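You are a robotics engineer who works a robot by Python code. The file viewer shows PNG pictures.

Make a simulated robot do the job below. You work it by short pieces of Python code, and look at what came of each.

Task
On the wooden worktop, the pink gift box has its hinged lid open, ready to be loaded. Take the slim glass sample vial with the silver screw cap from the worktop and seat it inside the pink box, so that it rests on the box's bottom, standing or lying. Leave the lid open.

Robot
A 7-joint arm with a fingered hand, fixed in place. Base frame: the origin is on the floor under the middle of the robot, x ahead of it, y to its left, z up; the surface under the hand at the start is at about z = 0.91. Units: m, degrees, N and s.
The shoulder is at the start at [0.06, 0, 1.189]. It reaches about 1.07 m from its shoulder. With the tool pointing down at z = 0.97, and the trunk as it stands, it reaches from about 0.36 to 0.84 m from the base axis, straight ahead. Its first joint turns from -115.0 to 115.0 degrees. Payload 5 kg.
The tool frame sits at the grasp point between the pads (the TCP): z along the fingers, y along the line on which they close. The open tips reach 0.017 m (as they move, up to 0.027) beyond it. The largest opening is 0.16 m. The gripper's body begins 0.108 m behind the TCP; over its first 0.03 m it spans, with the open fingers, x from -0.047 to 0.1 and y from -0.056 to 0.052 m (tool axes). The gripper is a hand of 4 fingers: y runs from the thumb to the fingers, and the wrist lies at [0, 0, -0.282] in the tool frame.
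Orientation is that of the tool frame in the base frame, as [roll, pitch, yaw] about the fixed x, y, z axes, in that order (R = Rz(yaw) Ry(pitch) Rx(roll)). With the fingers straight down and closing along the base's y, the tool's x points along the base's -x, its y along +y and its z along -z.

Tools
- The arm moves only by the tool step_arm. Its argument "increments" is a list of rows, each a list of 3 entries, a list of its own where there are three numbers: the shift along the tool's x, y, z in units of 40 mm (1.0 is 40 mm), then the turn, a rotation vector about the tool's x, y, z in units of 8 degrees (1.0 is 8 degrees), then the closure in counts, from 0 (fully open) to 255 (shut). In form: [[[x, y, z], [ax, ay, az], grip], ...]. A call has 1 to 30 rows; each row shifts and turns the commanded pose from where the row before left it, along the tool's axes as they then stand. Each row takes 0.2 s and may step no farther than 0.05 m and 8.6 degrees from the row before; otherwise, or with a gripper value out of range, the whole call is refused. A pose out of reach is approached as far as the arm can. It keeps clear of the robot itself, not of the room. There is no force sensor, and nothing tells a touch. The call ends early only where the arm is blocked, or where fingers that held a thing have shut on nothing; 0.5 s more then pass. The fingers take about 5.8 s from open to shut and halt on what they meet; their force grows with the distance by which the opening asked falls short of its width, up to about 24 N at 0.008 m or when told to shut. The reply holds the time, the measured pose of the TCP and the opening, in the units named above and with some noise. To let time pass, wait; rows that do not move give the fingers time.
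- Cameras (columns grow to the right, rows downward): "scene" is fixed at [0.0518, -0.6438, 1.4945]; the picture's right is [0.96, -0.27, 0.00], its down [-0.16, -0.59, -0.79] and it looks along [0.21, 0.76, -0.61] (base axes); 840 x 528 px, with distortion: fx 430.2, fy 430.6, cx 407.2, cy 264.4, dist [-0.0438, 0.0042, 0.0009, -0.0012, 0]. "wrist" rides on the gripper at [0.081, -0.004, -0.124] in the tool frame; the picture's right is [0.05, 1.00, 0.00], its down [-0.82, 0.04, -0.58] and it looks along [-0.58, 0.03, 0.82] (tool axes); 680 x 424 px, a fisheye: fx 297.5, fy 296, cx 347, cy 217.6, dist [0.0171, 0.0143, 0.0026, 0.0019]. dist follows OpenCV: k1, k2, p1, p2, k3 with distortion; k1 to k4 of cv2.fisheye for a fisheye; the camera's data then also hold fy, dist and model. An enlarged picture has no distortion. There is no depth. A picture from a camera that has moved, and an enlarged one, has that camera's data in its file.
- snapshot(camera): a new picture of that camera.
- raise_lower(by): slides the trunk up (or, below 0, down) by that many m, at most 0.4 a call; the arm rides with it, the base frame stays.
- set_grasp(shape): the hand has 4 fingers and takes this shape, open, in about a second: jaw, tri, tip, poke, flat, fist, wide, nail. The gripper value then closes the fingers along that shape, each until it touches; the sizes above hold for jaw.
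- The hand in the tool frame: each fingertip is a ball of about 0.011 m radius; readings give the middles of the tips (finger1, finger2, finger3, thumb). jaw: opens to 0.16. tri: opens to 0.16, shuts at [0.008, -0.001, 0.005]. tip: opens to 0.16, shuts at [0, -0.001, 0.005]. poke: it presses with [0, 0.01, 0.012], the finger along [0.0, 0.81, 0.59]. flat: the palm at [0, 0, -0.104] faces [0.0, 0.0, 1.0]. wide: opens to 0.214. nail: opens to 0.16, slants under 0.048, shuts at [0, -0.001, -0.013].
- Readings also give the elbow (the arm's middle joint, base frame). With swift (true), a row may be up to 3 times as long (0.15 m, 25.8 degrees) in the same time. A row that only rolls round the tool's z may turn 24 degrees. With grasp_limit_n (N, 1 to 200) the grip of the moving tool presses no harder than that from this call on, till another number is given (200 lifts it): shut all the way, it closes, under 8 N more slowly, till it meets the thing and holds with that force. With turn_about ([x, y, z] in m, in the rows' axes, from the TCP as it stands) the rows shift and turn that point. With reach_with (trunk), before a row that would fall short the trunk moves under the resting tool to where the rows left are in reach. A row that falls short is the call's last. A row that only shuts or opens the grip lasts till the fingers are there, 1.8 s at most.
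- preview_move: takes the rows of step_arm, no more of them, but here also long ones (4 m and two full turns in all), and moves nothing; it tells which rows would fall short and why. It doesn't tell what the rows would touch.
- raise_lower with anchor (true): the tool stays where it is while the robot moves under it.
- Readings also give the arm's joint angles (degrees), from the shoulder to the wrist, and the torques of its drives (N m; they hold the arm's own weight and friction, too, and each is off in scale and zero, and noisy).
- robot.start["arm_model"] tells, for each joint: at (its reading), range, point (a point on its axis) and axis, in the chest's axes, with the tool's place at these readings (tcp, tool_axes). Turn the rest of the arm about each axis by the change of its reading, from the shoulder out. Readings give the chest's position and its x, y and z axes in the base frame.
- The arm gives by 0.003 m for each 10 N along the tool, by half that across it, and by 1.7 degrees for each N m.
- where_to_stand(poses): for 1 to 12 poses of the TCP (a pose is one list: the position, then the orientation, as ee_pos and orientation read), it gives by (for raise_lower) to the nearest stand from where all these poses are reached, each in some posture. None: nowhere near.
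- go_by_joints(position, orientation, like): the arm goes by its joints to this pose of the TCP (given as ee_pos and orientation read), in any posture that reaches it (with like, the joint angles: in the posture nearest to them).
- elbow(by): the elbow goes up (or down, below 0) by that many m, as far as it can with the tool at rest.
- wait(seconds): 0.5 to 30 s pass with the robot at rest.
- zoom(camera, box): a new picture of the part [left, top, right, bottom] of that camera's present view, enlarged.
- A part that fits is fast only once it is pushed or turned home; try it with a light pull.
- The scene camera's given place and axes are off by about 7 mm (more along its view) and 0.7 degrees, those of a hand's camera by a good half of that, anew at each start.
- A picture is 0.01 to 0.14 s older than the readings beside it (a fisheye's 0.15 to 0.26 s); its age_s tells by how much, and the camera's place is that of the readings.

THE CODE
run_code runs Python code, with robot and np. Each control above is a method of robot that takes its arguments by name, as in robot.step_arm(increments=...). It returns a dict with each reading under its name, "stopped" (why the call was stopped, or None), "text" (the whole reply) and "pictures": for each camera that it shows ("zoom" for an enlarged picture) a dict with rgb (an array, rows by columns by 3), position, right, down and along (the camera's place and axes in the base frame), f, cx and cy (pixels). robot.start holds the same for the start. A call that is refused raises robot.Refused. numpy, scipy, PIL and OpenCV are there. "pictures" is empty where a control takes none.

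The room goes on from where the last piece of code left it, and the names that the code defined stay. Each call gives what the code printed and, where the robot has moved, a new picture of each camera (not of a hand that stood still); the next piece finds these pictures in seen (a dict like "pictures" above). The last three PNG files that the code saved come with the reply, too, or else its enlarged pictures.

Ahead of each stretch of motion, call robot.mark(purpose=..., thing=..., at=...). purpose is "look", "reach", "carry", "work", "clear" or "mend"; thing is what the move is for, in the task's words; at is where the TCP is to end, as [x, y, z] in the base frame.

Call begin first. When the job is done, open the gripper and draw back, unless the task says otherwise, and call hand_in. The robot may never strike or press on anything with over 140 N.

Request:
begin()

```text
The code runs in /workdir/runs/start0.
time: 0.0
ee_pos: [0.4409, 0.3206, 1.212]
orientation: [-180.0, 0.1, -180.0]
width: 0.1601
shape: jaw
fingertips: [[0.0308, 0.0901, 0.0069], [0.0002, 0.0903, 0.0073], [-0.0302, 0.0909, 0.0074], [0.0, -0.0923, 0.0045]]
joint angles: [-40.9, 10.4, -1.0, 95.4, -25.7, 88.3, -76.1]
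joint torques: [0.48, -19.36, 0.12, -14.3, 0.11, -0.18, -0.08]
elbow: [0.1427, 0.0738, 1.5626]
trunk travel left (down, up): [-0.798, 0.192]
chest position: [0.0015, 0.0004, 1.1886]
chest axes: [[1.0, 0.0004, 0.0], [-0.0004, 1.0, -0.0002], [0.0, 0.0002, 1.0]]
at 0 s; pictures: scene, wrist
```

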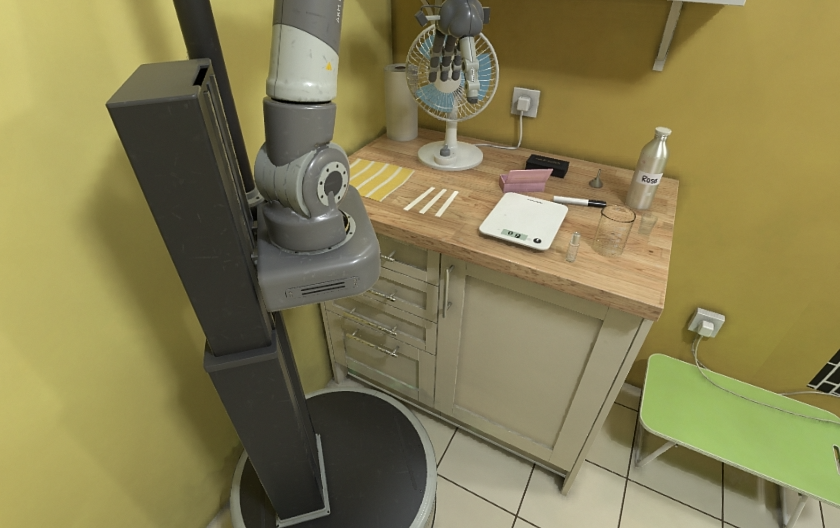

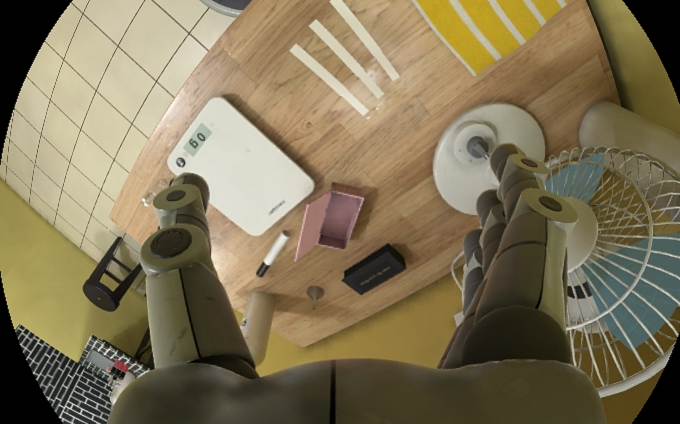

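```python
import json
print({k:(v if k not in('pictures',) else list(v.keys())) for k,v in robot.start.items()})
z1=robot.zoom(camera="scene",box=[540,190,680,278])
z2=robot.zoom(camera="scene",box=[470,140,610,228])
z3=robot.zoom(camera="wrist",box=[260,170,420,270])
print(z1['text']); print({k:v for k,v in z1['pictures']['zoom'].items() if k!='rgb'})
```

```text
{'stopped': None, 'text': 'time: 0.0\nee_pos: [0.4409, 0.3206, 1.212]\norientation: [-180.0, 0.1, -180.0]\nwidth: 0.1601\nshape: jaw\nfingertips: [[0.0308, 0.0901, 0.0069], [0.0002, 0.0903, 0.0073], [-0.0302, 0.0909, 0.0074], [0.0, -0.0923, 0.0045]]\njoint angles: [-40.9, 10.4, -1.0, 95.4, -25.7, 88.3, -76.1]\njoint torques: [0.48, -19.36, 0.12, -14.3, 0.11, -0.18, -0.08]\nelbow: [0.1427, 0.0738, 1.5626]\ntrunk travel left (down, up): [-0.798, 0.192]\nchest position: [0.0015, 0.0004, 1.1886]\nchest axes: [[1.0, 0.0004, 0.0], [-0.0004, 1.0, -0.0002], [0.0, 0.0002, 1.0]]', 'time': 0.0, 'ee_pos': [0.4409, 0.3206, 1.212], 'orientation': [-180.0, 0.1, -180.0], 'width': 0.1601, 'shape': 'jaw', 'fingertips': [[0.0308, 0.0901, 0.0069], [0.0002, 0.0903, 0.0073], [-0.0302, 0.0909, 0.0074], [0.0, -0.0923, 0.0045]], 'joint angles': [-40.9, 10.4, -1.0, 95.4, -25.7, 88.3, -76.1], 'joint torques': [0.48, -19.36, 0.12, -14.3, 0.11, -0.18, -0.08], 'elbow': [0.1427, 0.0738, 1.5626], 'trunk travel left (down, up)': [-0.798, 0.192], 'chest position': [0.0015, 0.0004, 1.1886], 'chest axes': [[1.0, 0.0004, 0.0], [-0.0004, 1.0, -0.0002], [0.0, 0.0002, 1.0]], 'pictures': ['scene', 'wrist'], 'arm_model': {'at': [-40.91, 10.38, -1.0, 95.4, -25.72, 88.33, -76.06], 'range': [[-112.0, 112.0], [-18.0, 155.0], [-147.0, 147.0], [2.0, 147.0], [-164.0, 164.0], [-164.0, 164.0], [-172.0, 172.0]], 'point': [[0.06, -0.0002, -0.0999], [0.06, -0.0002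, 0.0001], [0.0758, 0.0135, 0.1142], [0.1425, 0.0704, 0.3735], [0.2436, 0.155, 0.3774], [0.441, 0.3199, 0.3047], [0.441, 0.3199, 0.2347]], 'axis': [[0.0, 0.0002, -1.0], [-0.6549, 0.7557, 0.0001], [0.1362, 0.1179, 0.9837], [-0.6418, 0.7669, -0.003], [0.7385, 0.617, -0.2719], [-0.209, 0.8404, -0.5], [0.0, 0.0002, -1.0]], 'slides': [False, False, False, False, False, False, False], 'tcp': [0.441, 0.32, 0.023], 'tool_axes': [[-1.0, -0.0004, 0.0], [-0.0004, 1.0, 0.0002], [0.0, 0.0002, -1.0]]}}
5.78 times; it has an f, cx and cy of its own
{'position': array([ 0.0518, -0.6438,  1.4945]), 'right': array([ 0.9642, -0.2652,  0.    ]), 'down': array([-0.1624, -0.5906, -0.7904]), 'along': array([ 0.2096,  0.7621, -0.6126]), 'f': 2486.2, 'cx': -771.4, 'cy': 443.2, 'age_s': 0.082}
at 0 s; pictures: 002_zoom.png, 003_zoom.png, 004_zoom.png
```

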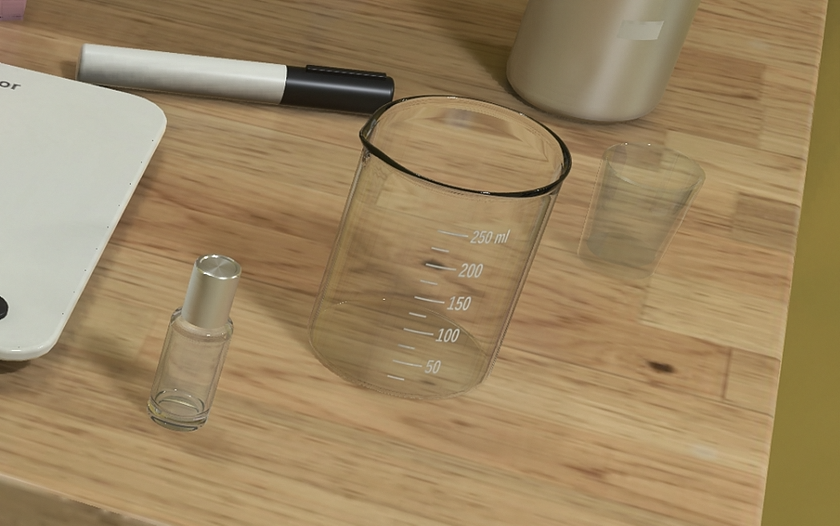

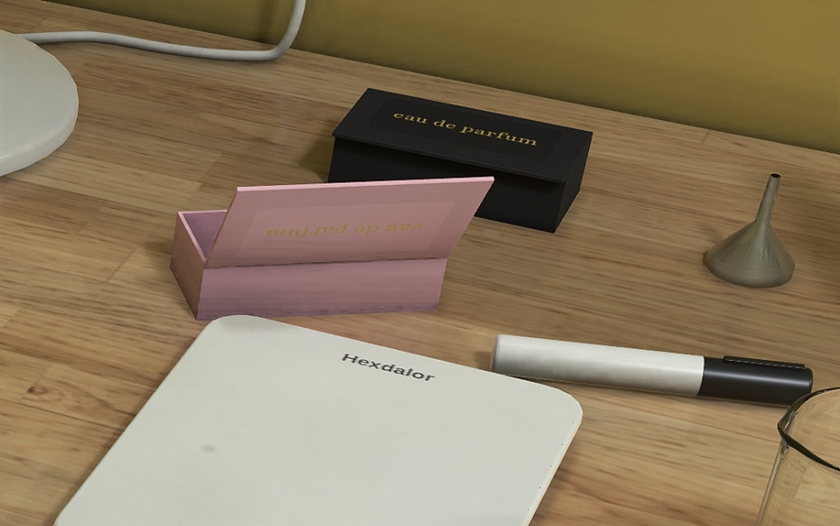

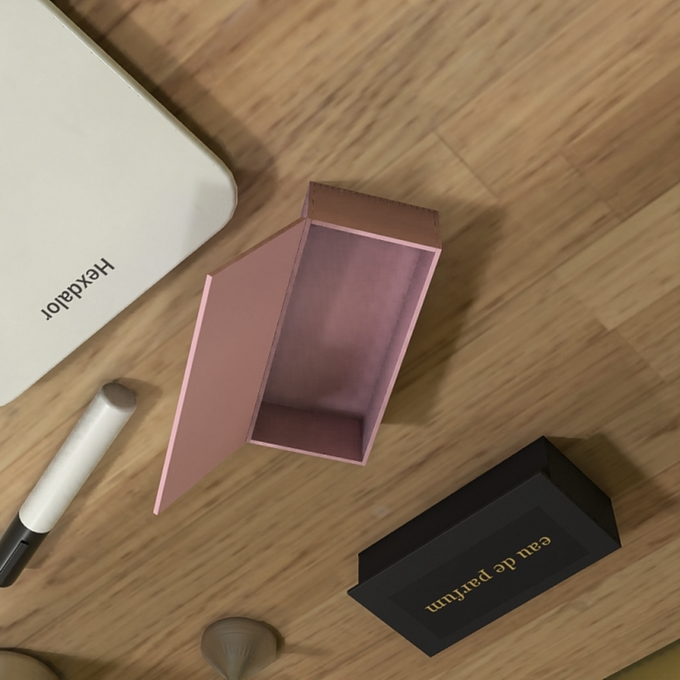

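```python
from scipy.spatial.transform import Rotation as Rot
from PIL import Image
import cv2
def meta(p): return {k:v for k,v in p.items() if k!='rgb'}
for z in (z1,z2,z3): print(meta(z['pictures']['zoom']), z['pictures']['zoom']['rgb'].shape)
for c in ('scene','wrist'): print(meta(robot.start['pictures'][c]))
def ray(p,u,v):
    f=p['f']; fy=p.get('fy',f)
    if p.get('dist') is not None and np.any(p['dist']):
        K=np.array([[f,0,p['cx']],[0,fy,p['cy']],[0,0,1.]])
        pt=np.array([[[u,v]]],float)
        if len(p['dist'])==4: x,y=cv2.fisheye.undistortPoints(pt,K,np.array(p['dist'],float))[0,0]
        else: x,y=cv2.undistortPoints(pt,K,np.array(p['dist'],float))[0,0]
    else: x=(u-p['cx'])/f; y=(v-p['cy'])/fy
    d=x*np.array(p['right'])+y*np.array(p['down'])+np.array(p['along'])
    return np.array(p['position'],float),d/np.linalg.norm(d)
def onz(p,u,v,z):
    o,d=ray(p,u,v); return o+d*(z-o[2])/d[2]
def tri(*rs):
    A=np.zeros((3,3));b=np.zeros(3)
    for o,d in rs:
        M=np.eye(3)-np.outer(d,d);A+=M;b+=M@o
    x=np.linalg.solve(A,b)
    return x,[np.linalg.norm(np.cross(x-o,d)) for o,d in rs]
def proj(p,X):
    X=np.atleast_2d(np.array(X,float))-np.array(p['position'])
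    C=np.stack([X@np.array(p[k]) for k in('right','down','along')],1)
    f=p['f']; fy=p.get('fy',f)
    K=np.array([[f,0,p['cx']],[0,fy,p['cy']],[0,0,1.]])
    if p.get('dist') is not None and np.any(p['dist']):
        if len(p['dist'])==4: return cv2.fisheye.projectPoints(C[:,None,:],np.zeros(3),np.zeros(3),K,np.array(p['dist'],float))[0][:,0]
        return cv2.projectPoints(C,np.zeros(3),np.zeros(3),K,np.array(p['dist'],float))[0][:,0]
    return np.stack([C[:,0]/C[:,2]*f+p['cx'],C[:,1]/C[:,2]*fy+p['cy']],1)
Z1,Z2,Z3=[z['pictures']['zoom'] for z in (z1,z2,z3)]
np.set_printoptions(precision=4,suppress=True)
pairs={'lid tip near':((238,188),(209,276)),'lid tip far':((494,178),(157,514)),'rim front near':((178,212),(441,250)),'hinge near':((205,266),(307,219)),'bottom hinge near':((198,319),(310,182)),'bottom front near':((170,265),(439,211)),
'black a':((368,88),(621,546)),'black b':((593,131),(430,657)),'black c':((332,134),(547,473)),'black d':((563,181),(347,592))}
for k,(a,b) in pairs.items(): print(k,tri(ray(Z2,*a),ray(Z3,*b)))
for z in (0.90,0.91): print(onz(Z1,177,413,z))
z4=robot.zoom(camera="wrist",box=[110,160,190,230])
z5=robot.zoom(camera="scene",box=[400,0,540,110])
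```

```text
{'position': array([ 0.0518, -0.6438,  1.4945]), 'right': array([ 0.9642, -0.2652,  0.    ]), 'down': array([-0.1624, -0.5906, -0.7904]), 'along': array([ 0.2096,  0.7621, -0.6126]), 'f': 2486.2, 'cx': -771.4, 'cy': 443.2, 'age_s': 0.082} (526, 840, 3)
{'position': array([ 0.0518, -0.6438,  1.4945]), 'right': array([ 0.9642, -0.2652,  0.    ]), 'down': array([-0.1624, -0.5906, -0.7904]), 'along': array([ 0.2096,  0.7621, -0.6126]), 'f': 2517.9, 'cx': -367.5, 'cy': 739.1, 'age_s': 0.082} (526, 840, 3)
{'position': array([0.3597, 0.3157, 1.335 ]), 'right': array([-5.210e-02,  9.986e-01, -3.000e-04]), 'down': array([0.8165, 0.0428, 0.5757]), 'along': array([ 0.575 ,  0.0297, -0.8176]), 'f': 1221.5, 'cx': 370.9, 'cy': 329.5, 'age_s': 0.206} (680, 680, 3)
{'position': array([ 0.0518, -0.6438,  1.4945]), 'right': array([ 0.9642, -0.2652,  0.    ]), 'down': array([-0.1624, -0.5906, -0.7904]), 'along': array([ 0.2096,  0.7621, -0.6126]), 'f': 430.2, 'cx': 407.2, 'cy': 264.4, 'fy': 430.6, 'dist': array([-0.0438,  0.0042,  0.0009, -0.0012,  0.    ]), 'model': 'radial', 'age_s': 0.082}
{'position': array([0.3597, 0.3157, 1.335 ]), 'right': array([-5.210e-02,  9.986e-01, -3.000e-04]), 'down': array([0.8165, 0.0428, 0.5757]), 'along': array([ 0.575 ,  0.0297, -0.8176]), 'f': 297.5, 'cx': 347.0, 'cy': 217.6, 'fy': 296.0, 'dist': array([0.0171, 0.0143, 0.0026, 0.0019]), 'model': 'fisheye', 'age_s': 0.206}
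lid tip near (array([0.5775, 0.2739, 1.0054]), [np.float64(0.003573834023983825), np.float64(0.003573834023983881)])
lid tip far (array([0.6887, 0.2513, 1.004 ]), [np.float64(0.006158900079183671), np.float64(0.006158900079183764)])
rim front near (array([0.5934, 0.3527, 0.9554]), [np.float64(0.0029249286003478598), np.float64(0.0029249286003477223)])
hinge near (array([0.5845, 0.3035, 0.9525]), [np.float64(0.0028100509276383035), np.float64(0.0028100509276384683)])
bottom hinge near (array([0.5846, 0.3033, 0.925 ]), [np.float64(0.0031701375842621443), np.float64(0.0031701375842623095)])
bottom front near (array([0.5932, 0.3531, 0.9273]), [np.float64(0.003087212857823324), np.float64(0.003087212857823505)])
black a (array([0.7386, 0.4426, 0.9612]), [np.float64(0.006128244734285098), np.float64(0.0061282447342848574)])
black b (array([0.8213, 0.3665, 0.9586]), [np.float64(0.008051555593075034), np.float64(0.008051555593074777)])
black c (array([0.7003, 0.4057, 0.9575]), [np.float64(0.005052144508559601), np.float64(0.0050521445085598094)])
black d (array([0.7803, 0.3256, 0.9563]), [np.float64(0.007180453895890667), np.float64(0.007180453895890609)])
[0.623  0.0149 0.9   ]
[0.6134 0.0038 0.91  ]
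at 0 s; pictures: 005_zoom.png, 006_zoom.png
```

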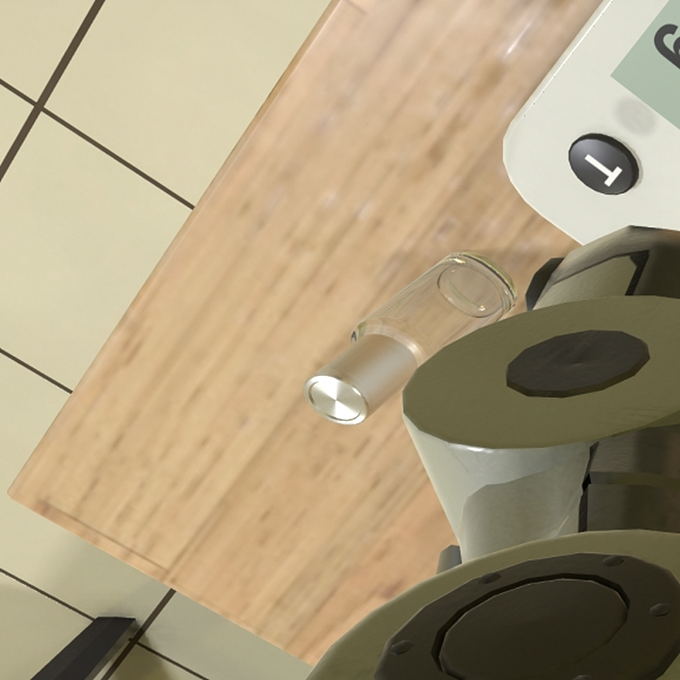

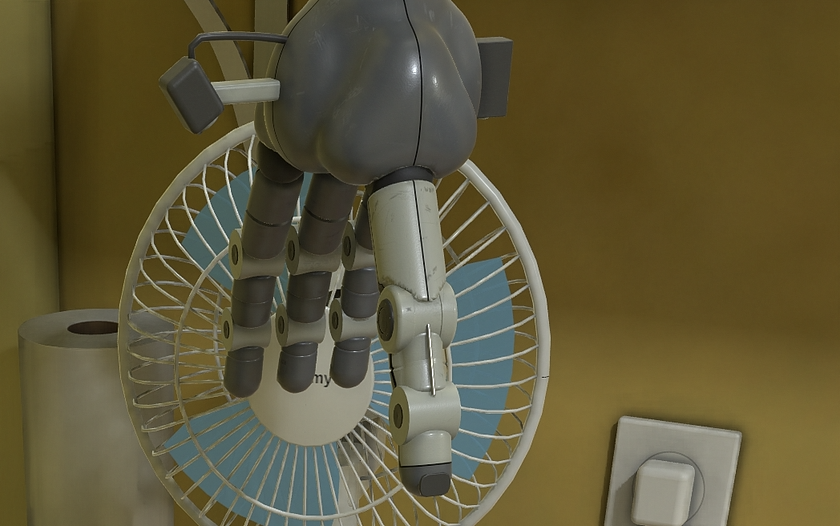

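```python
Z4,Z5=[z['pictures']['zoom'] for z in (z4,z5)]
print(meta(Z4));print(meta(Z5))
print('cap top',tri(ray(Z1,217.5,266),ray(Z4,336,399)))
print('base',tri(ray(Z1,177,413),ray(Z4,480,283)))
def pose(r): return np.array(r['ee_pos']),Rot.from_euler('xyz',r['orientation'],degrees=True).as_matrix()
p0,R0=pose(robot.start)
tips=np.array(robot.start['fingertips'])@R0.T+p0
print(tips, proj(Z5,tips))
print(proj(robot.start['pictures']['wrist'],tips))
z6=robot.zoom(camera="wrist",box=[270,0,430,130])
z7=robot.zoom(camera="scene",box=[340,145,480,233])
z8=robot.zoom(camera="wrist",box=[150,80,330,250])
```

```text
{'position': array([0.3597, 0.3157, 1.335 ]), 'right': array([-0.0521,  0.9986, -0.0003]), 'down': array([0.8165, 0.0428, 0.5757]), 'along': array([ 0.575 ,  0.0297, -0.8176]), 'f': 1574.0, 'cx': 1591.2, 'cy': 493.1, 'age_s': 0.206}
{'position': array([ 0.0518, -0.6438,  1.4945]), 'right': array([ 0.9642, -0.2652,  0.    ]), 'down': array([-0.1624, -0.5906, -0.7904]), 'along': array([ 0.2096,  0.7621, -0.6126]), 'f': 1963.6, 'cx': 125.7, 'cy': 1234.5, 'age_s': 0.082}
cap top (array([ 0.5999, -0.0053,  0.9836]), [np.float64(0.005046989730430911), np.float64(0.0050469897304311305)])
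base (array([ 0.6004, -0.0059,  0.9167]), [np.float64(0.004882359525296564), np.float64(0.004882359525296564)])
[[0.4101 0.4107 1.205 ]
 [0.4407 0.4109 1.2047]
 [0.4711 0.4115 1.2047]
 [0.4409 0.2283 1.2075]] [[248.1045 393.7048]
 [301.7369 390.1739]
 [354.123  385.9419]
 [432.1596 486.0993]]
[[521.8695 161.8156]
 [504.8818 209.3167]
 [489.4272 249.1698]
 [181.7317 198.1198]]
at 0 s; pictures: 007_zoom.png, 008_zoom.png, 009_zoom.png
```

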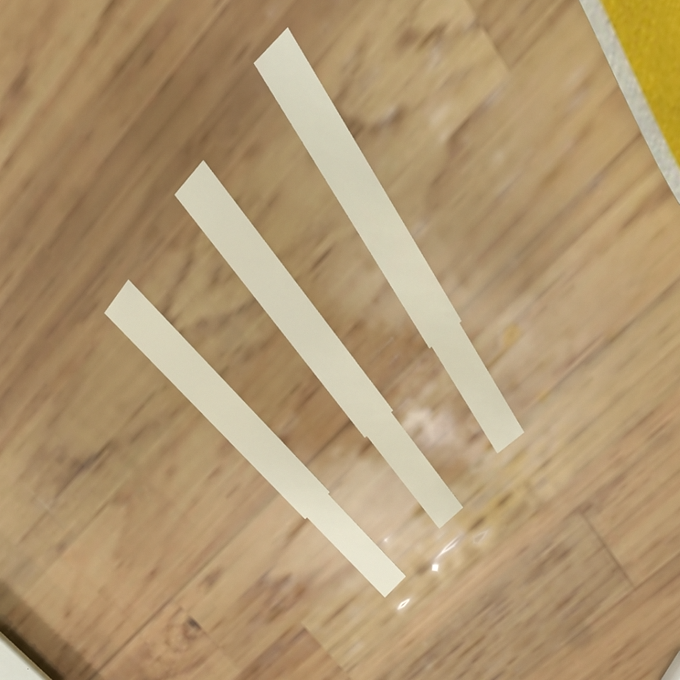

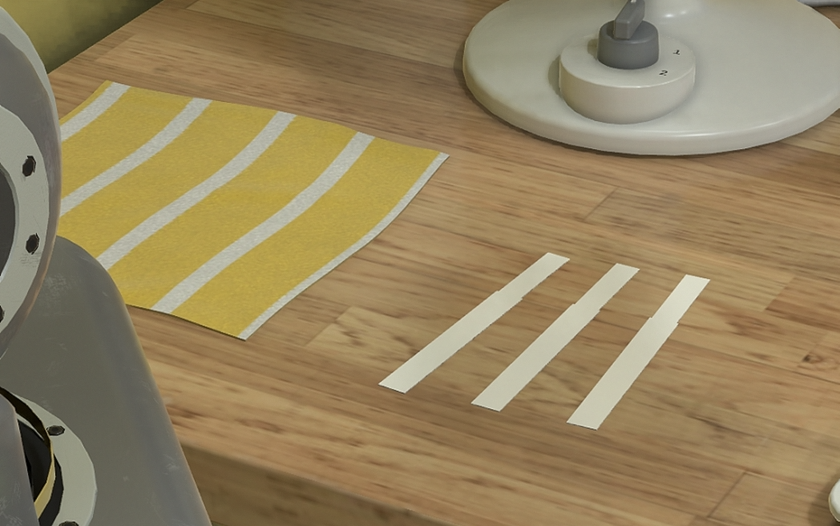

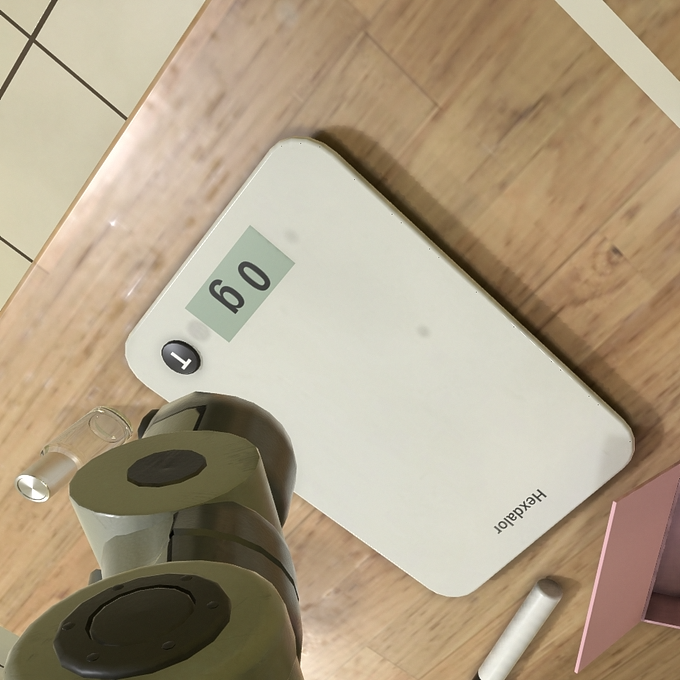

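```python
from scipy.optimize import least_squares
Z6,Z7,Z8=[z['pictures']['zoom'] for z in (z6,z7,z8)]
for P in (Z1,Z2,Z5,Z7): P['cam']='scene'
for P in (Z3,Z4,Z6,Z8): P['cam']='wrist'
def corr(p,x,cam=None):
    cam=cam or p['cam']
    e=x[:6] if cam=='scene' else x[6:12]
    A=np.stack([p['right'],p['down'],p['along']],1)
    A2=A@Rot.from_rotvec(e[3:]).as_matrix()
    q=dict(p); q['position']=np.array(p['position'])+A@e[:3]; q['right'],q['down'],q['along']=A2.T
    return q
obs={}
for k,(a,b) in pairs.items(): obs[k]=[(Z2,a),(Z3,b)]
W=[(104,313),(129,280),(386,597),(405,575),(175,194),(204,160),(441,528),(463,507),(254,63),(289,27),(498,453),(524,432)]
S=[(597,429),(567,422),(710,279),(686,275),(499,411),(471,403),(640,269),(617,263),(405,392),(378,384),(570,259),(549,252)]
for i,(w,s) in enumerate(zip(W,S)): obs['flat%d'%i]=[(Z6,w),(Z7,s)]
obs['cap']=[(Z1,(217.5,266)),(Z4,(336,399))]
known=[(Z5,(243,377),tips[0],3),(Z5,(296,373),tips[1],3),(Z5,(349,369),tips[2],3),(Z5,(425,470),tips[3],5)]
flat=lambda k:k.startswith('flat') or k.startswith('bottom')
def BA(verbose=True):
    names=list(obs)
    X0=np.array([tri(*[ray(P,*uv) for P,uv in obs[k]])[0] for k in names])
    def res(x):
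        r=[]
        X=x[13:].reshape(-1,3)
        cache={}
        def C(P):
            if id(P) not in cache: cache[id(P)]=corr(P,x)
            return cache[id(P)]
        for k,Xi in zip(names,X):
            for P,uv in obs[k]: r+=list((proj(C(P),Xi)[0]-uv)/max(1.5,P['f']*0.0012))
            if flat(k): r.append((Xi[2]-x[12])/0.0005)
        for P,uv,Xi,s in known: r+=list((proj(C(P),Xi)[0]-uv)/s)
        r+=list(x[:3]/np.array([.005,.005,.008]))+list(x[3:6]/np.radians(.5))+list(x[6:9]/.003)+list(x[9:12]/np.radians(.3))+[(x[12]-.91)/.005]
        return np.array(r)
    s=least_squares(res,np.r_[np.zeros(12),.91,X0.ravel()],loss='soft_l1',x_scale=0.01)
    pts=dict(zip(names,s.x[13:].reshape(-1,3)))
    if verbose:
        print(s.x[:3],np.degrees(s.x[3:6]),s.x[6:9],np.degrees(s.x[9:12]),s.x[12],s.cost)
        for k in names: print(k,pts[k],[np.round(proj(corr(P,s.x),pts[k])[0]-uv,1) for P,uv in obs[k]])
        for P,uv,Xi,sg in known: print(proj(corr(P,s.x),Xi)[0]-uv)
    return s.x[:13],pts
cx,pts=BA()
zt=cx[12]
print('vial base',onz(corr(Z1,cx),177,413,zt),onz(corr(Z4,cx),483,280,zt))
zr=pts['rim front near'][2]
for uv in [(307,219),(441,250),(366,465),(248,442)]: print(onz(corr(Z3,cx),*uv,zr))
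```

```text
[ 0.001  -0.0006  0.0001] [-0.3872 -0.1977  0.7549] [ 0.0012  0.0013 -0.0118] [-0.1235  0.0945 -0.012 ] 0.9118136158376356 5.6033923813963655
lid tip near [0.5821 0.2738 0.9949] [array([-0.5,  0.3]), array([-0. ,  0.1])]
lid tip far [0.6955 0.2507 0.9942] [array([-0.4,  0.3]), array([-0. ,  0.1])]
rim front near [0.6002 0.3573 0.9414] [array([ 0.3, -0.1]), array([ 0. , -0.1])]
hinge near [0.5897 0.3051 0.9403] [array([ 0.9, -0.5]), array([ 0. , -0.2])]
bottom hinge near [0.5892 0.3051 0.9118] [array([-0.6,  0.9]), array([0. , 0.2])]
bottom front near [0.5998 0.3579 0.9119] [array([-0.4,  1.6]), array([0.1, 0.1])]
black a [0.7533 0.4535 0.9441] [array([-0.3,  0.3]), array([-0. ,  0.1])]
black b [0.8344 0.3719 0.9445] [array([-0.6,  0.6]), array([-0. ,  0.2])]
black c [0.7124 0.414  0.9416] [array([ 0.6, -0.4]), array([ 0. , -0.2])]
black d [0.7912 0.3289 0.9434] [array([-0.1,  0.1]), array([-0.,  0.])]
flat0 [0.3797 0.2383 0.9118] [array([ 0., -0.]), array([ 0.1, -0. ])]
flat1 [0.3693 0.2479 0.9118] [array([-0., -0.]), array([ 0.1, -0.5])]
flat2 [0.4739 0.3483 0.9118] [array([ 0., -0.]), array([0.2, 0.3])]
flat3 [0.4647 0.3553 0.9118] [array([ 0. , -0.1]), array([0.3, 0.1])]
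flat4 [0.3441 0.2649 0.9118] [array([-0., -0.]), array([ 0.3, -0.4])]
flat5 [0.3344 0.2749 0.9118] [array([-0. , -0.1]), array([ 0.3, -0.5])]
flat6 [0.4458 0.3679 0.9118] [array([-0.1,  0.1]), array([-0.5, -0.5])]
flat7 [0.4375 0.3757 0.9118] [array([ 0.1, -0. ]), array([0.4, 0.3])]
flat8 [0.309  0.2914 0.9118] [array([ 0., -0.]), array([0.1, 0.4])]
flat9 [0.2998 0.3023 0.9118] [array([-0. , -0.1]), array([ 0.4, -0.6])]
flat10 [0.4175 0.3866 0.9118] [array([-0., -0.]), array([ 0.1, -0.2])]
flat11 [0.4098 0.3955 0.9118] [array([0., 0.]), array([-0.1,  0.5])]
cap [ 0.5989 -0.013   0.9796] [array([-0.1,  0.1]), array([-0.,  0.])]
[-0.8384  0.1974]
[-0.0533 -0.1523]
[-0.5164 -1.1901]
[ 2.7482 -2.4092]
vial base [ 0.5993 -0.0131  0.9118] [ 0.5979 -0.0115  0.9118]
[0.5892 0.3051 0.9414]
[0.6003 0.3573 0.9414]
[0.7123 0.3339 0.9414]
[0.7018 0.2822 0.9414]
at 0 s; pictures: none, as the robot has not moved
```

```python
z9=robot.zoom(camera="wrist",box=[440,130,680,410]); Z9=z9['pictures']['zoom']; Z9['cam']='wrist'; print(meta(Z9))
z10=robot.zoom(camera="scene",box=[370,10,560,180]); Z10=z10['pictures']['zoom']; Z10['cam']='scene'
W0=dict(robot.start['pictures']['wrist']);W0['cam']='wrist';S0=dict(robot.start['pictures']['scene']);S0['cam']='scene'
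b=onz(corr(Z1,cx),400,345,zt);print('beaker',b)
for z in (0.99,1.0,1.01): print(onz(corr(Z1,cx),467,146,z),onz(corr(Z1,cx),360,135,z),onz(corr(Z1,cx),571,160,z))
print('bottle',onz(corr(Z1,cx),585,75,zt),'funnel',onz(corr(Z2,cx),750,260,zt))
print('fanbase',onz(corr(S0,cx),450,157,zt+.01))
Image.fromarray(W0['rgb'][120:424,420:680]).resize((1040,1216),Image.BICUBIC).save('a.png')
Image.fromarray(Z9['rgb']).save('b.png');Image.fromarray(Z10['rgb']).save('c.png')
```

```text
{'position': array([0.3597, 0.3157, 1.335 ]), 'right': array([-0.0521,  0.9986, -0.0003]), 'down': array([0.8165, 0.0428, 0.5757]), 'along': array([ 0.575 ,  0.0297, -0.8176]), 'f': 256.7, 'cx': 129.4, 'cy': 129.4, 'age_s': 0.206, 'cam': 'wrist'}
beaker [0.7077 0.0007 0.9118]
[0.725  0.0184 0.99  ] [0.6911 0.0371 0.99  ] [ 0.7559 -0.0016  0.99  ]
[0.7117 0.0052 1.    ] [0.6785 0.0236 1.    ] [ 0.7419 -0.0143  1.    ]
[ 0.6984 -0.0079  1.01  ] [0.6659 0.0101 1.01  ] [ 0.728 -0.027  1.01 ]
bottle [0.9207 0.1584 0.9118] funnel [0.8724 0.2813 0.9118]
fanbase [0.5219 0.5511 0.9218]
at 0 s; pictures: a.png, b.png, c.png
```

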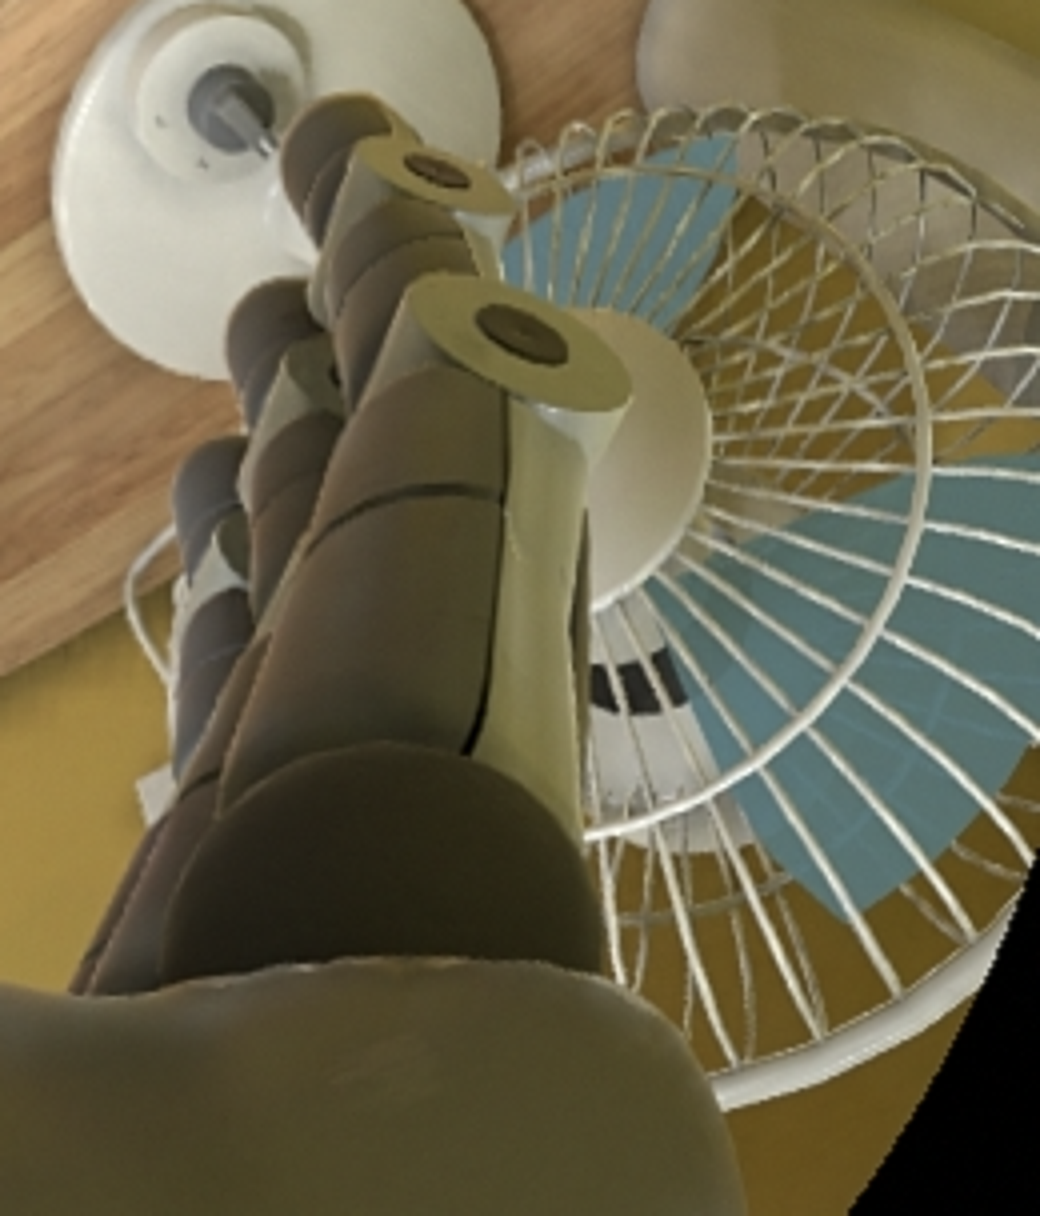

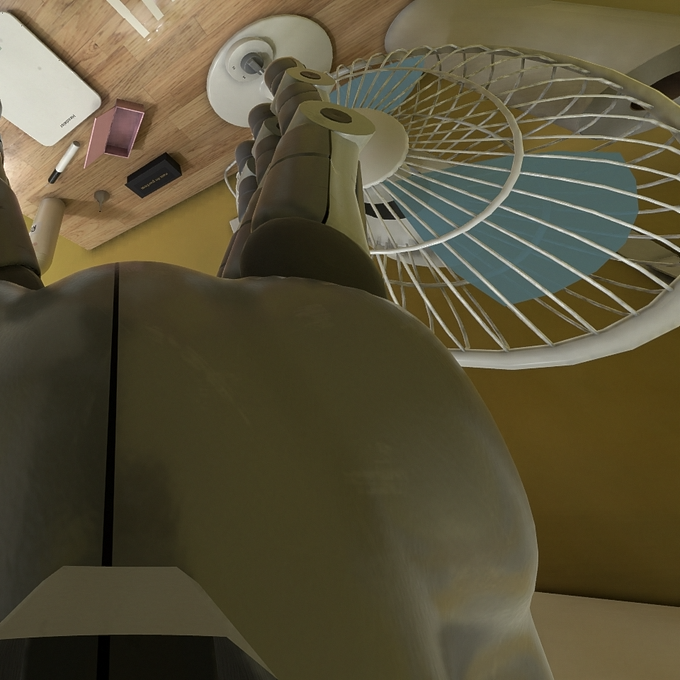

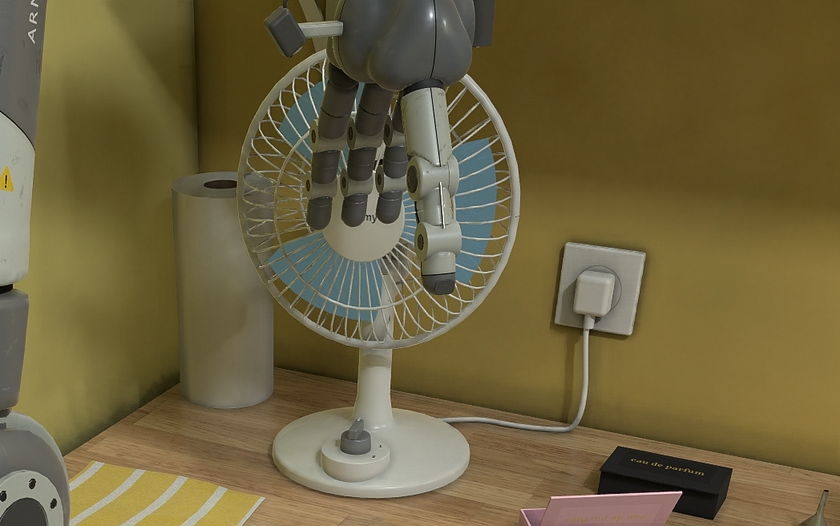

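```python
rs=[ray(corr(Z10,cx),*uv) for uv in [(518,200),(500,125),(470,78),(237,195),(255,110),(300,63),(262,285),(310,330),(375,345),(440,332),(495,275)]]
rs+=[ray(corr(W0,cx),420+u/4,120+v/4) for u,v in [(730,1090),(850,1055),(960,1000),(700,115),(850,140),(1000,215)]]
def rf(x):
    c=x[:3];n=np.array([np.cos(x[3])*np.cos(x[4]),np.sin(x[3])*np.cos(x[4]),np.sin(x[4])])
    return [np.linalg.norm(o+d*((c-o)@n)/(d@n)-c)-x[5] for o,d in rs]
s=least_squares(rf,[.5,.52,1.17,np.radians(-125),0,.13]);print(s.x,np.degrees(s.x[3:5]),np.abs(s.fun).max())
c=s.x[:3];t=np.array([-np.sin(s.x[3]),np.cos(s.x[3]),0]);print('edges',c+t*s.x[5],c-t*s.x[5])
from scipy.spatial.transform import Slerp
def Rdown(ydeg):
    a=np.radians(ydeg);y=np.array([np.cos(a),np.sin(a),0]);z=np.array([0,0,-1.]);return np.stack([np.cross(y,z),y,z],1)
def torows(p,R,poses):
    rows=[]
    for q,Q,g in poses:
        rows.append([list(map(float,R.T@(q-p)/.04)),list(map(float,np.degrees(Rot.from_matrix(R.T@Q).as_rotvec())/8)),int(round(g))]);p,R=q,Q
    return rows
for yv,yb in ((90,-11.6),(70,-11.6),(110,168.4)):
    rows=torows(p0,R0,[(np.array([.599,-.013,1.05]),Rdown(yv),0),(np.array([.599,-.013,.975]),Rdown(yv),0),(np.array([.599,-.013,1.1]),Rdown(yv),0),(np.array([.651,.322,1.1]),Rdown(yb),0),(np.array([.651,.322,.975]),Rdown(yb),0)])
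    print(robot.preview_move(increments=rows)['text'])
```

```text
[ 0.514   0.5616  1.1717 -2.1753  0.0843  0.1339] [-124.6373    4.8328] 0.003881868948595907
edges [0.6242 0.4855 1.1717] [0.4039 0.6377 1.1717]
every row is in reach
fingertips at the last pose, as now bent (base frame): [[0.745, 0.333, 0.967], [0.739, 0.304, 0.967], [0.733, 0.274, 0.967], [0.561, 0.34, 0.97]]
every row is in reach
fingertips at the last pose, as now bent (base frame): [[0.745, 0.333, 0.967], [0.739, 0.304, 0.967], [0.733, 0.274, 0.967], [0.561, 0.34, 0.97]]
every row is in reach
fingertips at the last pose, as now bent (base frame): [[0.556, 0.31, 0.967], [0.562, 0.34, 0.967], [0.568, 0.369, 0.967], [0.741, 0.303, 0.97]]
at 0 s; pictures: scene, wrist
```

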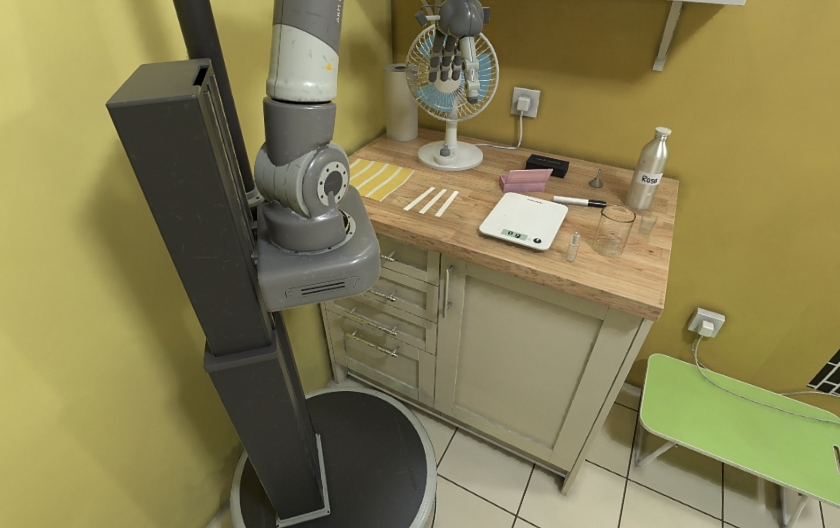

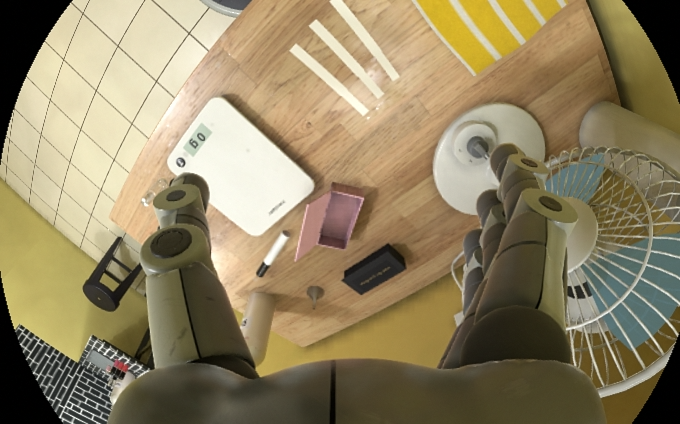

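```python
hub=tri(ray(corr(Z10,cx),364,218),ray(corr(W0,cx),420+570/4,120+465/4));print(hub)
nrm=np.array([-.568,-.823,0]);clr=(np.array([.485,.456,1.2])-hub[0])@nrm;print('clear',clr)
assert clr>0.025
def sm(t): return t*t*(3-2*t)
def bez(P,t):
    P=[np.array(p,float) for p in P]
    while len(P)>1: P=[a*(1-t)+b*t for a,b in zip(P[:-1],P[1:])]
    return P[0]
V=np.array([.599,-.013])
robot.mark(purpose="reach",thing="glass sample vial with the silver screw cap",at=[.599,-.013,.975])
r=robot.set_grasp(shape="tip");print(r['text'])
pc,Rc=np.array([.441,.3205,1.212]),Rdown(90)
goal=np.array([V[0],V[1],1.035]);N=20
poses=[(bez([pc,[.52,.15,1.19],[V[0],V[1],1.16],goal],sm((i+1)/N)),Rdown(90),min(170,9*(i+1))) for i in range(N)]
r=robot.step_arm(increments=torows(pc,Rc,poses));print(r['text']);pc,Rc=poses[-1][:2]
```

```text
(array([0.4914, 0.5241, 1.1684]), [np.float64(0.0013969402790161769), np.float64(0.0013969402790161968)])
clear 0.05967511364546685
time: 0.9
ee_pos: [0.4411, 0.3204, 1.212]
orientation: [-180.0, 0.1, -180.0]
width: 0.1601
shape: tip
fingertips: [[0.0303, 0.122, -0.0137], [0.0002, 0.0903, 0.0073], [-0.03, 0.1227, -0.0146], [0.0, -0.0926, 0.004]]
joint angles: [-40.9, 10.4, -1.0, 95.4, -25.7, 88.3, -76.1]
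joint torques: [0.49, -19.43, 0.09, -13.87, 0.22, -0.16, -0.02]
elbow: [0.1427, 0.0738, 1.5626]
trunk travel left (down, up): [-0.798, 0.192]
chest position: [0.0016, 0.0004, 1.1886]
chest axes: [[1.0, -0.0001, 0.0], [0.0001, 1.0, -0.0002], [0.0, 0.0002, 1.0]]
time: 5.4
ee_pos: [0.5993, -0.0125, 1.0337]
orientation: [-180.0, 0.1, -179.9]
width: 0.0524
shape: tip
fingertips: [[0.0301, 0.1216, -0.0114], [0.0001, 0.035, 0.0054], [-0.0305, 0.1213, -0.0113], [-0.0003, -0.0402, 0.0044]]
joint angles: [-10.2, 26.1, -14.5, 101.5, -9.0, 62.5, -114.5]
joint torques: [0.02, -24.58, -1.46, -12.39, 0.19, -0.18, 0.06]
elbow: [0.2631, 0.0278, 1.5198]
joints allow a turn about the tool's z of: [360.0, -70.0]
trunk travel left (down, up): [-0.798, 0.192]
chest position: [0.0016, 0.0004, 1.1891]
chest axes: [[1.0, 0.0, -0.0001], [0.0, 1.0, -0.0002], [0.0001, 0.0002, 1.0]]
at 5 s; pictures: scene, wrist
```

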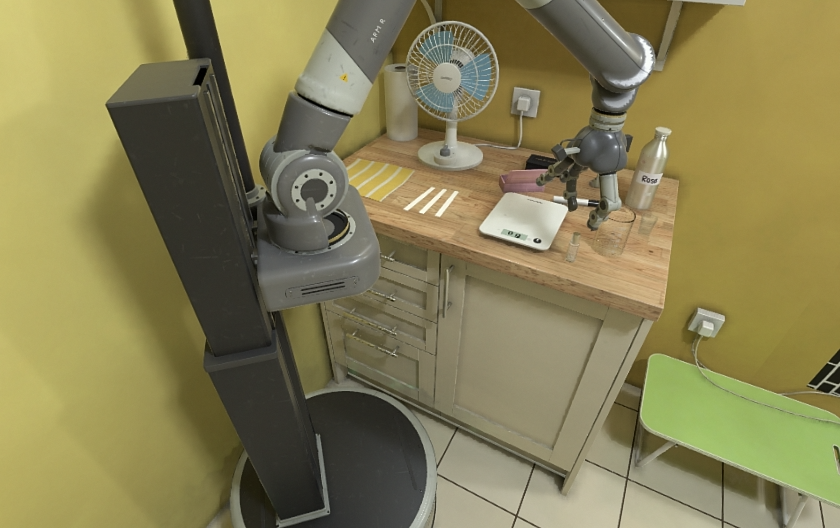

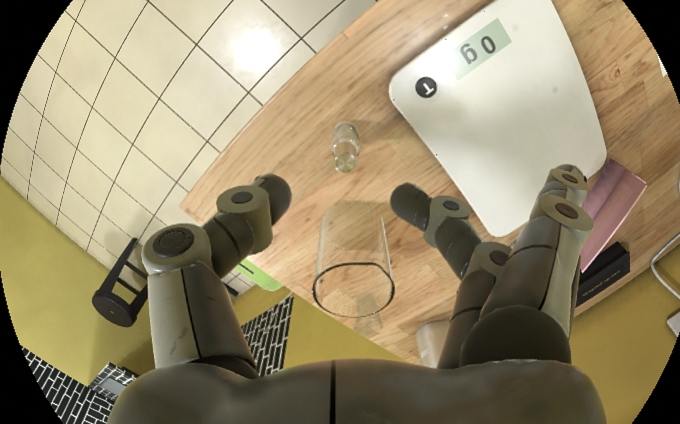

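```python
def zoom(cam,box):
    P=robot.zoom(camera=cam,box=box)['pictures']['zoom'];P['cam']=cam;return P
r1=r
A1=zoom('wrist',[250,70,440,260]);A2=zoom('scene',[500,180,640,268]);A3=zoom('wrist',[400,0,530,120])
p1,R1=pose(r1);tips1=np.array(r1['fingertips'])@R1.T+p1
print(proj(corr(A1,cx),np.r_[tips1,[pts['cap']]]));print(proj(corr(A2,cx),np.r_[tips1,[pts['cap']]]))
print(meta(A1))
```

```text
[[1193.9331  389.1405]
 [ 545.9726  478.0018]
 [1003.1328  689.9609]
 [ 112.5492  464.0669]
 [ 343.813   350.1346]]
[[243.0234  21.1595]
 [431.8301 158.9687]
 [384.7666  -0.2259]
 [559.7643 264.9427]
 [456.1026 324.1874]]
{'position': array([ 0.5193, -0.018 ,  1.1587]), 'right': array([-0.0525,  0.9986,  0.0002]), 'down': array([0.816 , 0.0428, 0.5766]), 'along': array([ 0.5758,  0.0304, -0.8171]), 'f': 946.5, 'cx': 347.4, 'cy': 535.0, 'age_s': 0.226, 'cam': 'wrist'}
at 5 s; pictures: 019_zoom.png, 020_zoom.png, 021_zoom.png
```

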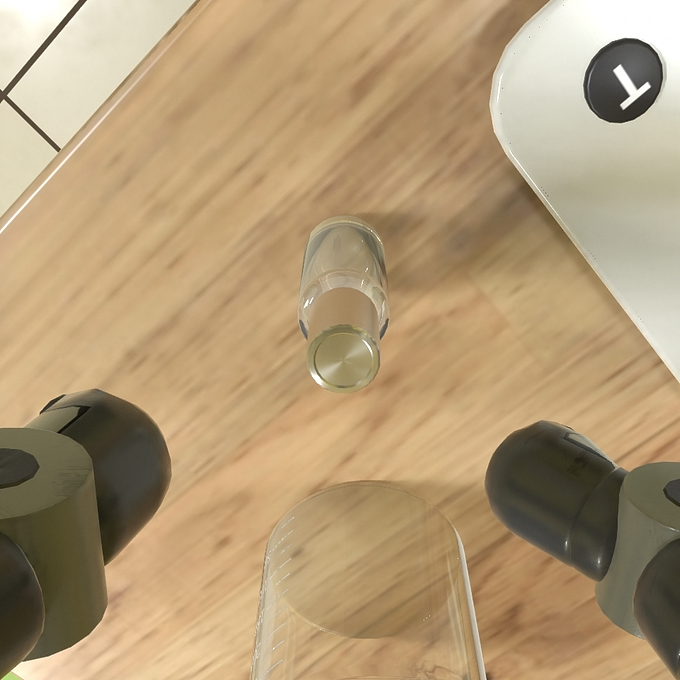

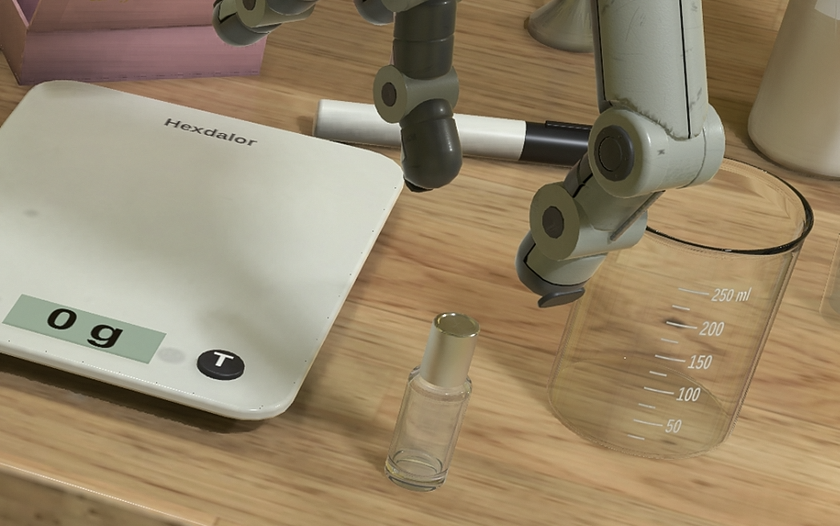

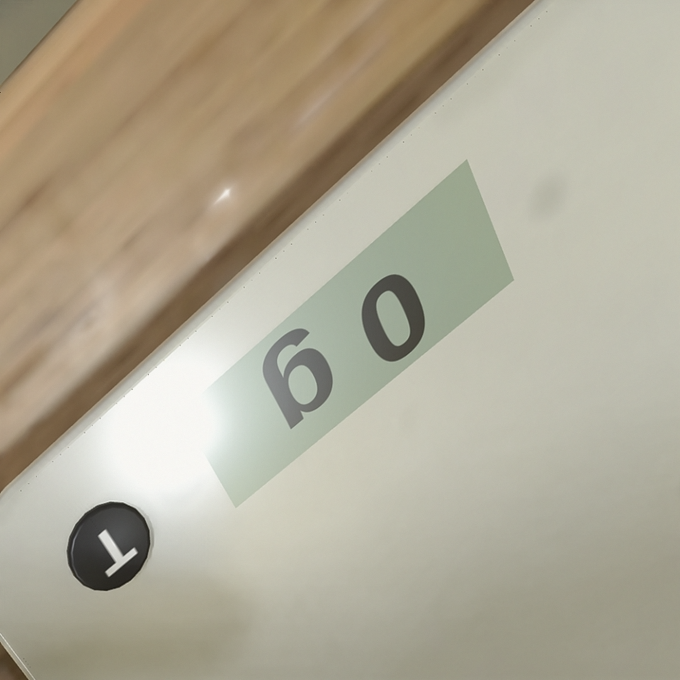

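```python
obs['cap']+=[(A1,(343.5,358.5)),(A2,(456.5,324))]
for i,(a,b,c_) in enumerate(zip([(467,159),(514,280),(237,507)],[(250,225),(295,262),(227,342)],[(2,322),(21,294),(166,334)])):
    obs['disp%d'%i]=[(A3,a),(Z8,b),(A2,c_)]
known+=[(A1,(546,480),tips1[1],4),(A1,(110,465),tips1[3],5),(A2,(432,159),tips1[1],2.5)]
cx,pts=BA();zt=cx[12]
zc=pts['cap'][2]
print('capdia',np.linalg.norm(onz(corr(A1,cx),306.5,358,zc)-onz(corr(A1,cx),381,358,zc)))
print('bodydia',np.linalg.norm(onz(corr(A1,cx),298,312,zc-.024)-onz(corr(A1,cx),390,312,zc-.024)))
for h in (0,.015,.02,.025,zc-zt): print(h,proj(corr(A2,cx),pts['cap']-[0,0,h]))
```

```text
[ 0.0021  0.0007 -0.0016] [-0.3751 -0.2236  0.6226] [ 0.0008  0.0005 -0.0123] [-0.2926  0.3469 -0.1648] 0.9106311529585235 8.238437795523064
lid tip near [0.5833 0.2751 0.9941] [array([-0.5,  0.3]), array([-0. ,  0.1])]
lid tip far [0.6973 0.2524 0.9935] [array([-0.2,  0.2]), array([-0. ,  0.1])]
rim front near [0.6014 0.3591 0.9402] [array([ 0., -0.]), array([ 0., -0.])]
hinge near [0.591  0.3067 0.9392] [array([ 0.8, -0.4]), array([ 0. , -0.2])]
bottom hinge near [0.5906 0.3067 0.9107] [array([-0.7,  0.9]), array([0. , 0.2])]
bottom front near [0.601  0.3598 0.9107] [array([-0.7,  1.5]), array([0.1, 0.2])]
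black a [0.7555 0.4568 0.9428] [array([-0.3,  0.2]), array([-0. ,  0.1])]
black b [0.8373 0.375  0.9435] [array([-0.2,  0.3]), array([-0. ,  0.1])]
black c [0.7144 0.4168 0.9404] [array([ 0.6, -0.4]), array([ 0. , -0.2])]
black d [0.7937 0.3315 0.9424] [array([ 0.2, -0.2]), array([ 0. , -0.1])]
flat0 [0.3805 0.2388 0.9106] [array([ 0., -0.]), array([ 0.3, -0. ])]
flat1 [0.37   0.2483 0.9106] [array([-0., -0.]), array([ 0.2, -0.5])]
flat2 [0.4745 0.3495 0.9106] [array([0. , 0.1]), array([-0.2,  0.3])]
flat3 [0.4652 0.3565 0.9106] [array([0., 0.]), array([-0.1,  0.2])]
flat4 [0.3446 0.2653 0.9106] [array([-0. , -0.1]), array([ 0.4, -0.4])]
flat5 [0.3349 0.2753 0.9106] [array([-0. , -0.1]), array([ 0.4, -0.5])]
flat6 [0.4462 0.369  0.9106] [array([-0.1,  0.2]), array([-1. , -0.4])]
flat7 [0.4379 0.3768 0.9106] [array([0., 0.]), array([-0.2,  0.4])]
flat8 [0.3093 0.2916 0.9107] [array([ 0., -0.]), array([0.2, 0.5])]
flat9 [0.3    0.3025 0.9106] [array([-0. , -0.1]), array([ 0.4, -0.6])]
flat10 [0.4177 0.3877 0.9106] [array([-0.1,  0.1]), array([-0.5, -0.2])]
flat11 [0.41   0.3965 0.9107] [array([-0. ,  0.1]), array([-0.8,  0.6])]
cap [ 0.6011 -0.0125  0.9785] [array([0.6, 0.5]), array([-0.4, -0.5]), array([0.4, 0.2]), array([0.3, 0.6])]
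disp0 [0.4821 0.1012 0.9283] [array([0.2, 0.1]), array([-0.2, -0.3]), array([0.6, 1.2])]
disp1 [0.4989 0.1182 0.9282] [array([-0.1, -0.4]), array([0.4, 0.8]), array([1.4, 0.3])]
disp2 [0.541  0.0757 0.9293] [array([-0.3, -0.4]), array([0.6, 0.4]), array([ 1.3, -1.9])]
[-0.1777 -0.0242]
[ 0.5423 -0.2465]
[ 0.0198 -1.1586]
[ 2.5388 -2.5545]
[-2.6733  0.4381]
[1.1503 0.3492]
[-2.9376 -0.1553]
capdia 0.016254826633040672
bodydia 0.021930328649098035
0 [[456.7639 324.611 ]]
0.015 [[447.1521 358.5848]]
0.02 [[443.9909 369.7581]]
0.025 [[440.8508 380.857 ]]
0.06788635673581855 [[414.7524 473.1036]]
at 5 s; pictures: none, as the robot has not moved
```

```python
G=np.array([.6010,-.0112,.9735])
robot.mark(purpose="reach",thing="glass sample vial with the silver screw cap",at=G.tolist())
N=7
poses=[(bez([pc,[G[0],G[1],1.01],G],sm((i+1)/N)),Rdown(90),170+30*(i+1)/N) for i in range(N)]
r=robot.step_arm(increments=torows(pc,Rc,poses));print(r['text']);pc,Rc=poses[-1][:2]
B1=zoom('wrist',[270,120,420,270]);B2=zoom('scene',[505,190,645,278])
p2,R2=pose(r);tips2=np.array(r['fingertips'])@R2.T+p2;print(tips2)
print(proj(corr(B1,cx),np.r_[tips2[[1,3]],[pts['cap'],pts['cap']-[0,0,.01]]]))
```

```text
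time: 7.3
ee_pos: [0.6029, -0.0115, 0.9737]
orientation: [-180.0, 0.1, -180.0]
width: 0.0353
shape: tip
fingertips: [[0.0302, 0.1238, -0.0136], [0.0, 0.0271, 0.005], [-0.0305, 0.1239, -0.0143], [0.0, -0.0294, 0.0038]]
joint angles: [-8.9, 31.5, -12.8, 103.3, -5.1, 53.9, -112.7]
joint torques: [0.6, -25.05, -1.59, -11.44, 0.28, -0.17, -0.05]
elbow: [0.2947, 0.0295, 1.499]
joints allow a turn about the tool's z of: [360.0, -90.0]
trunk travel left (down, up): [-0.798, 0.192]
chest position: [0.0016, 0.0003, 1.1891]
chest axes: [[1.0, 0.0, -0.0001], [0.0, 1.0, -0.0001], [0.0001, 0.0001, 1.0]]
[[ 0.5727  0.1123  0.9872]
 [ 0.6029  0.0156  0.9687]
 [ 0.6334  0.1124  0.9881]
 [ 0.6029 -0.0409  0.9699]]
[[544.0044 389.1791]
 [105.2558 373.3148]
 [328.1361 409.9096]
 [328.9172 366.3852]]
at 7 s; pictures: scene, wrist, 023_zoom.png, 024_zoom.png
```

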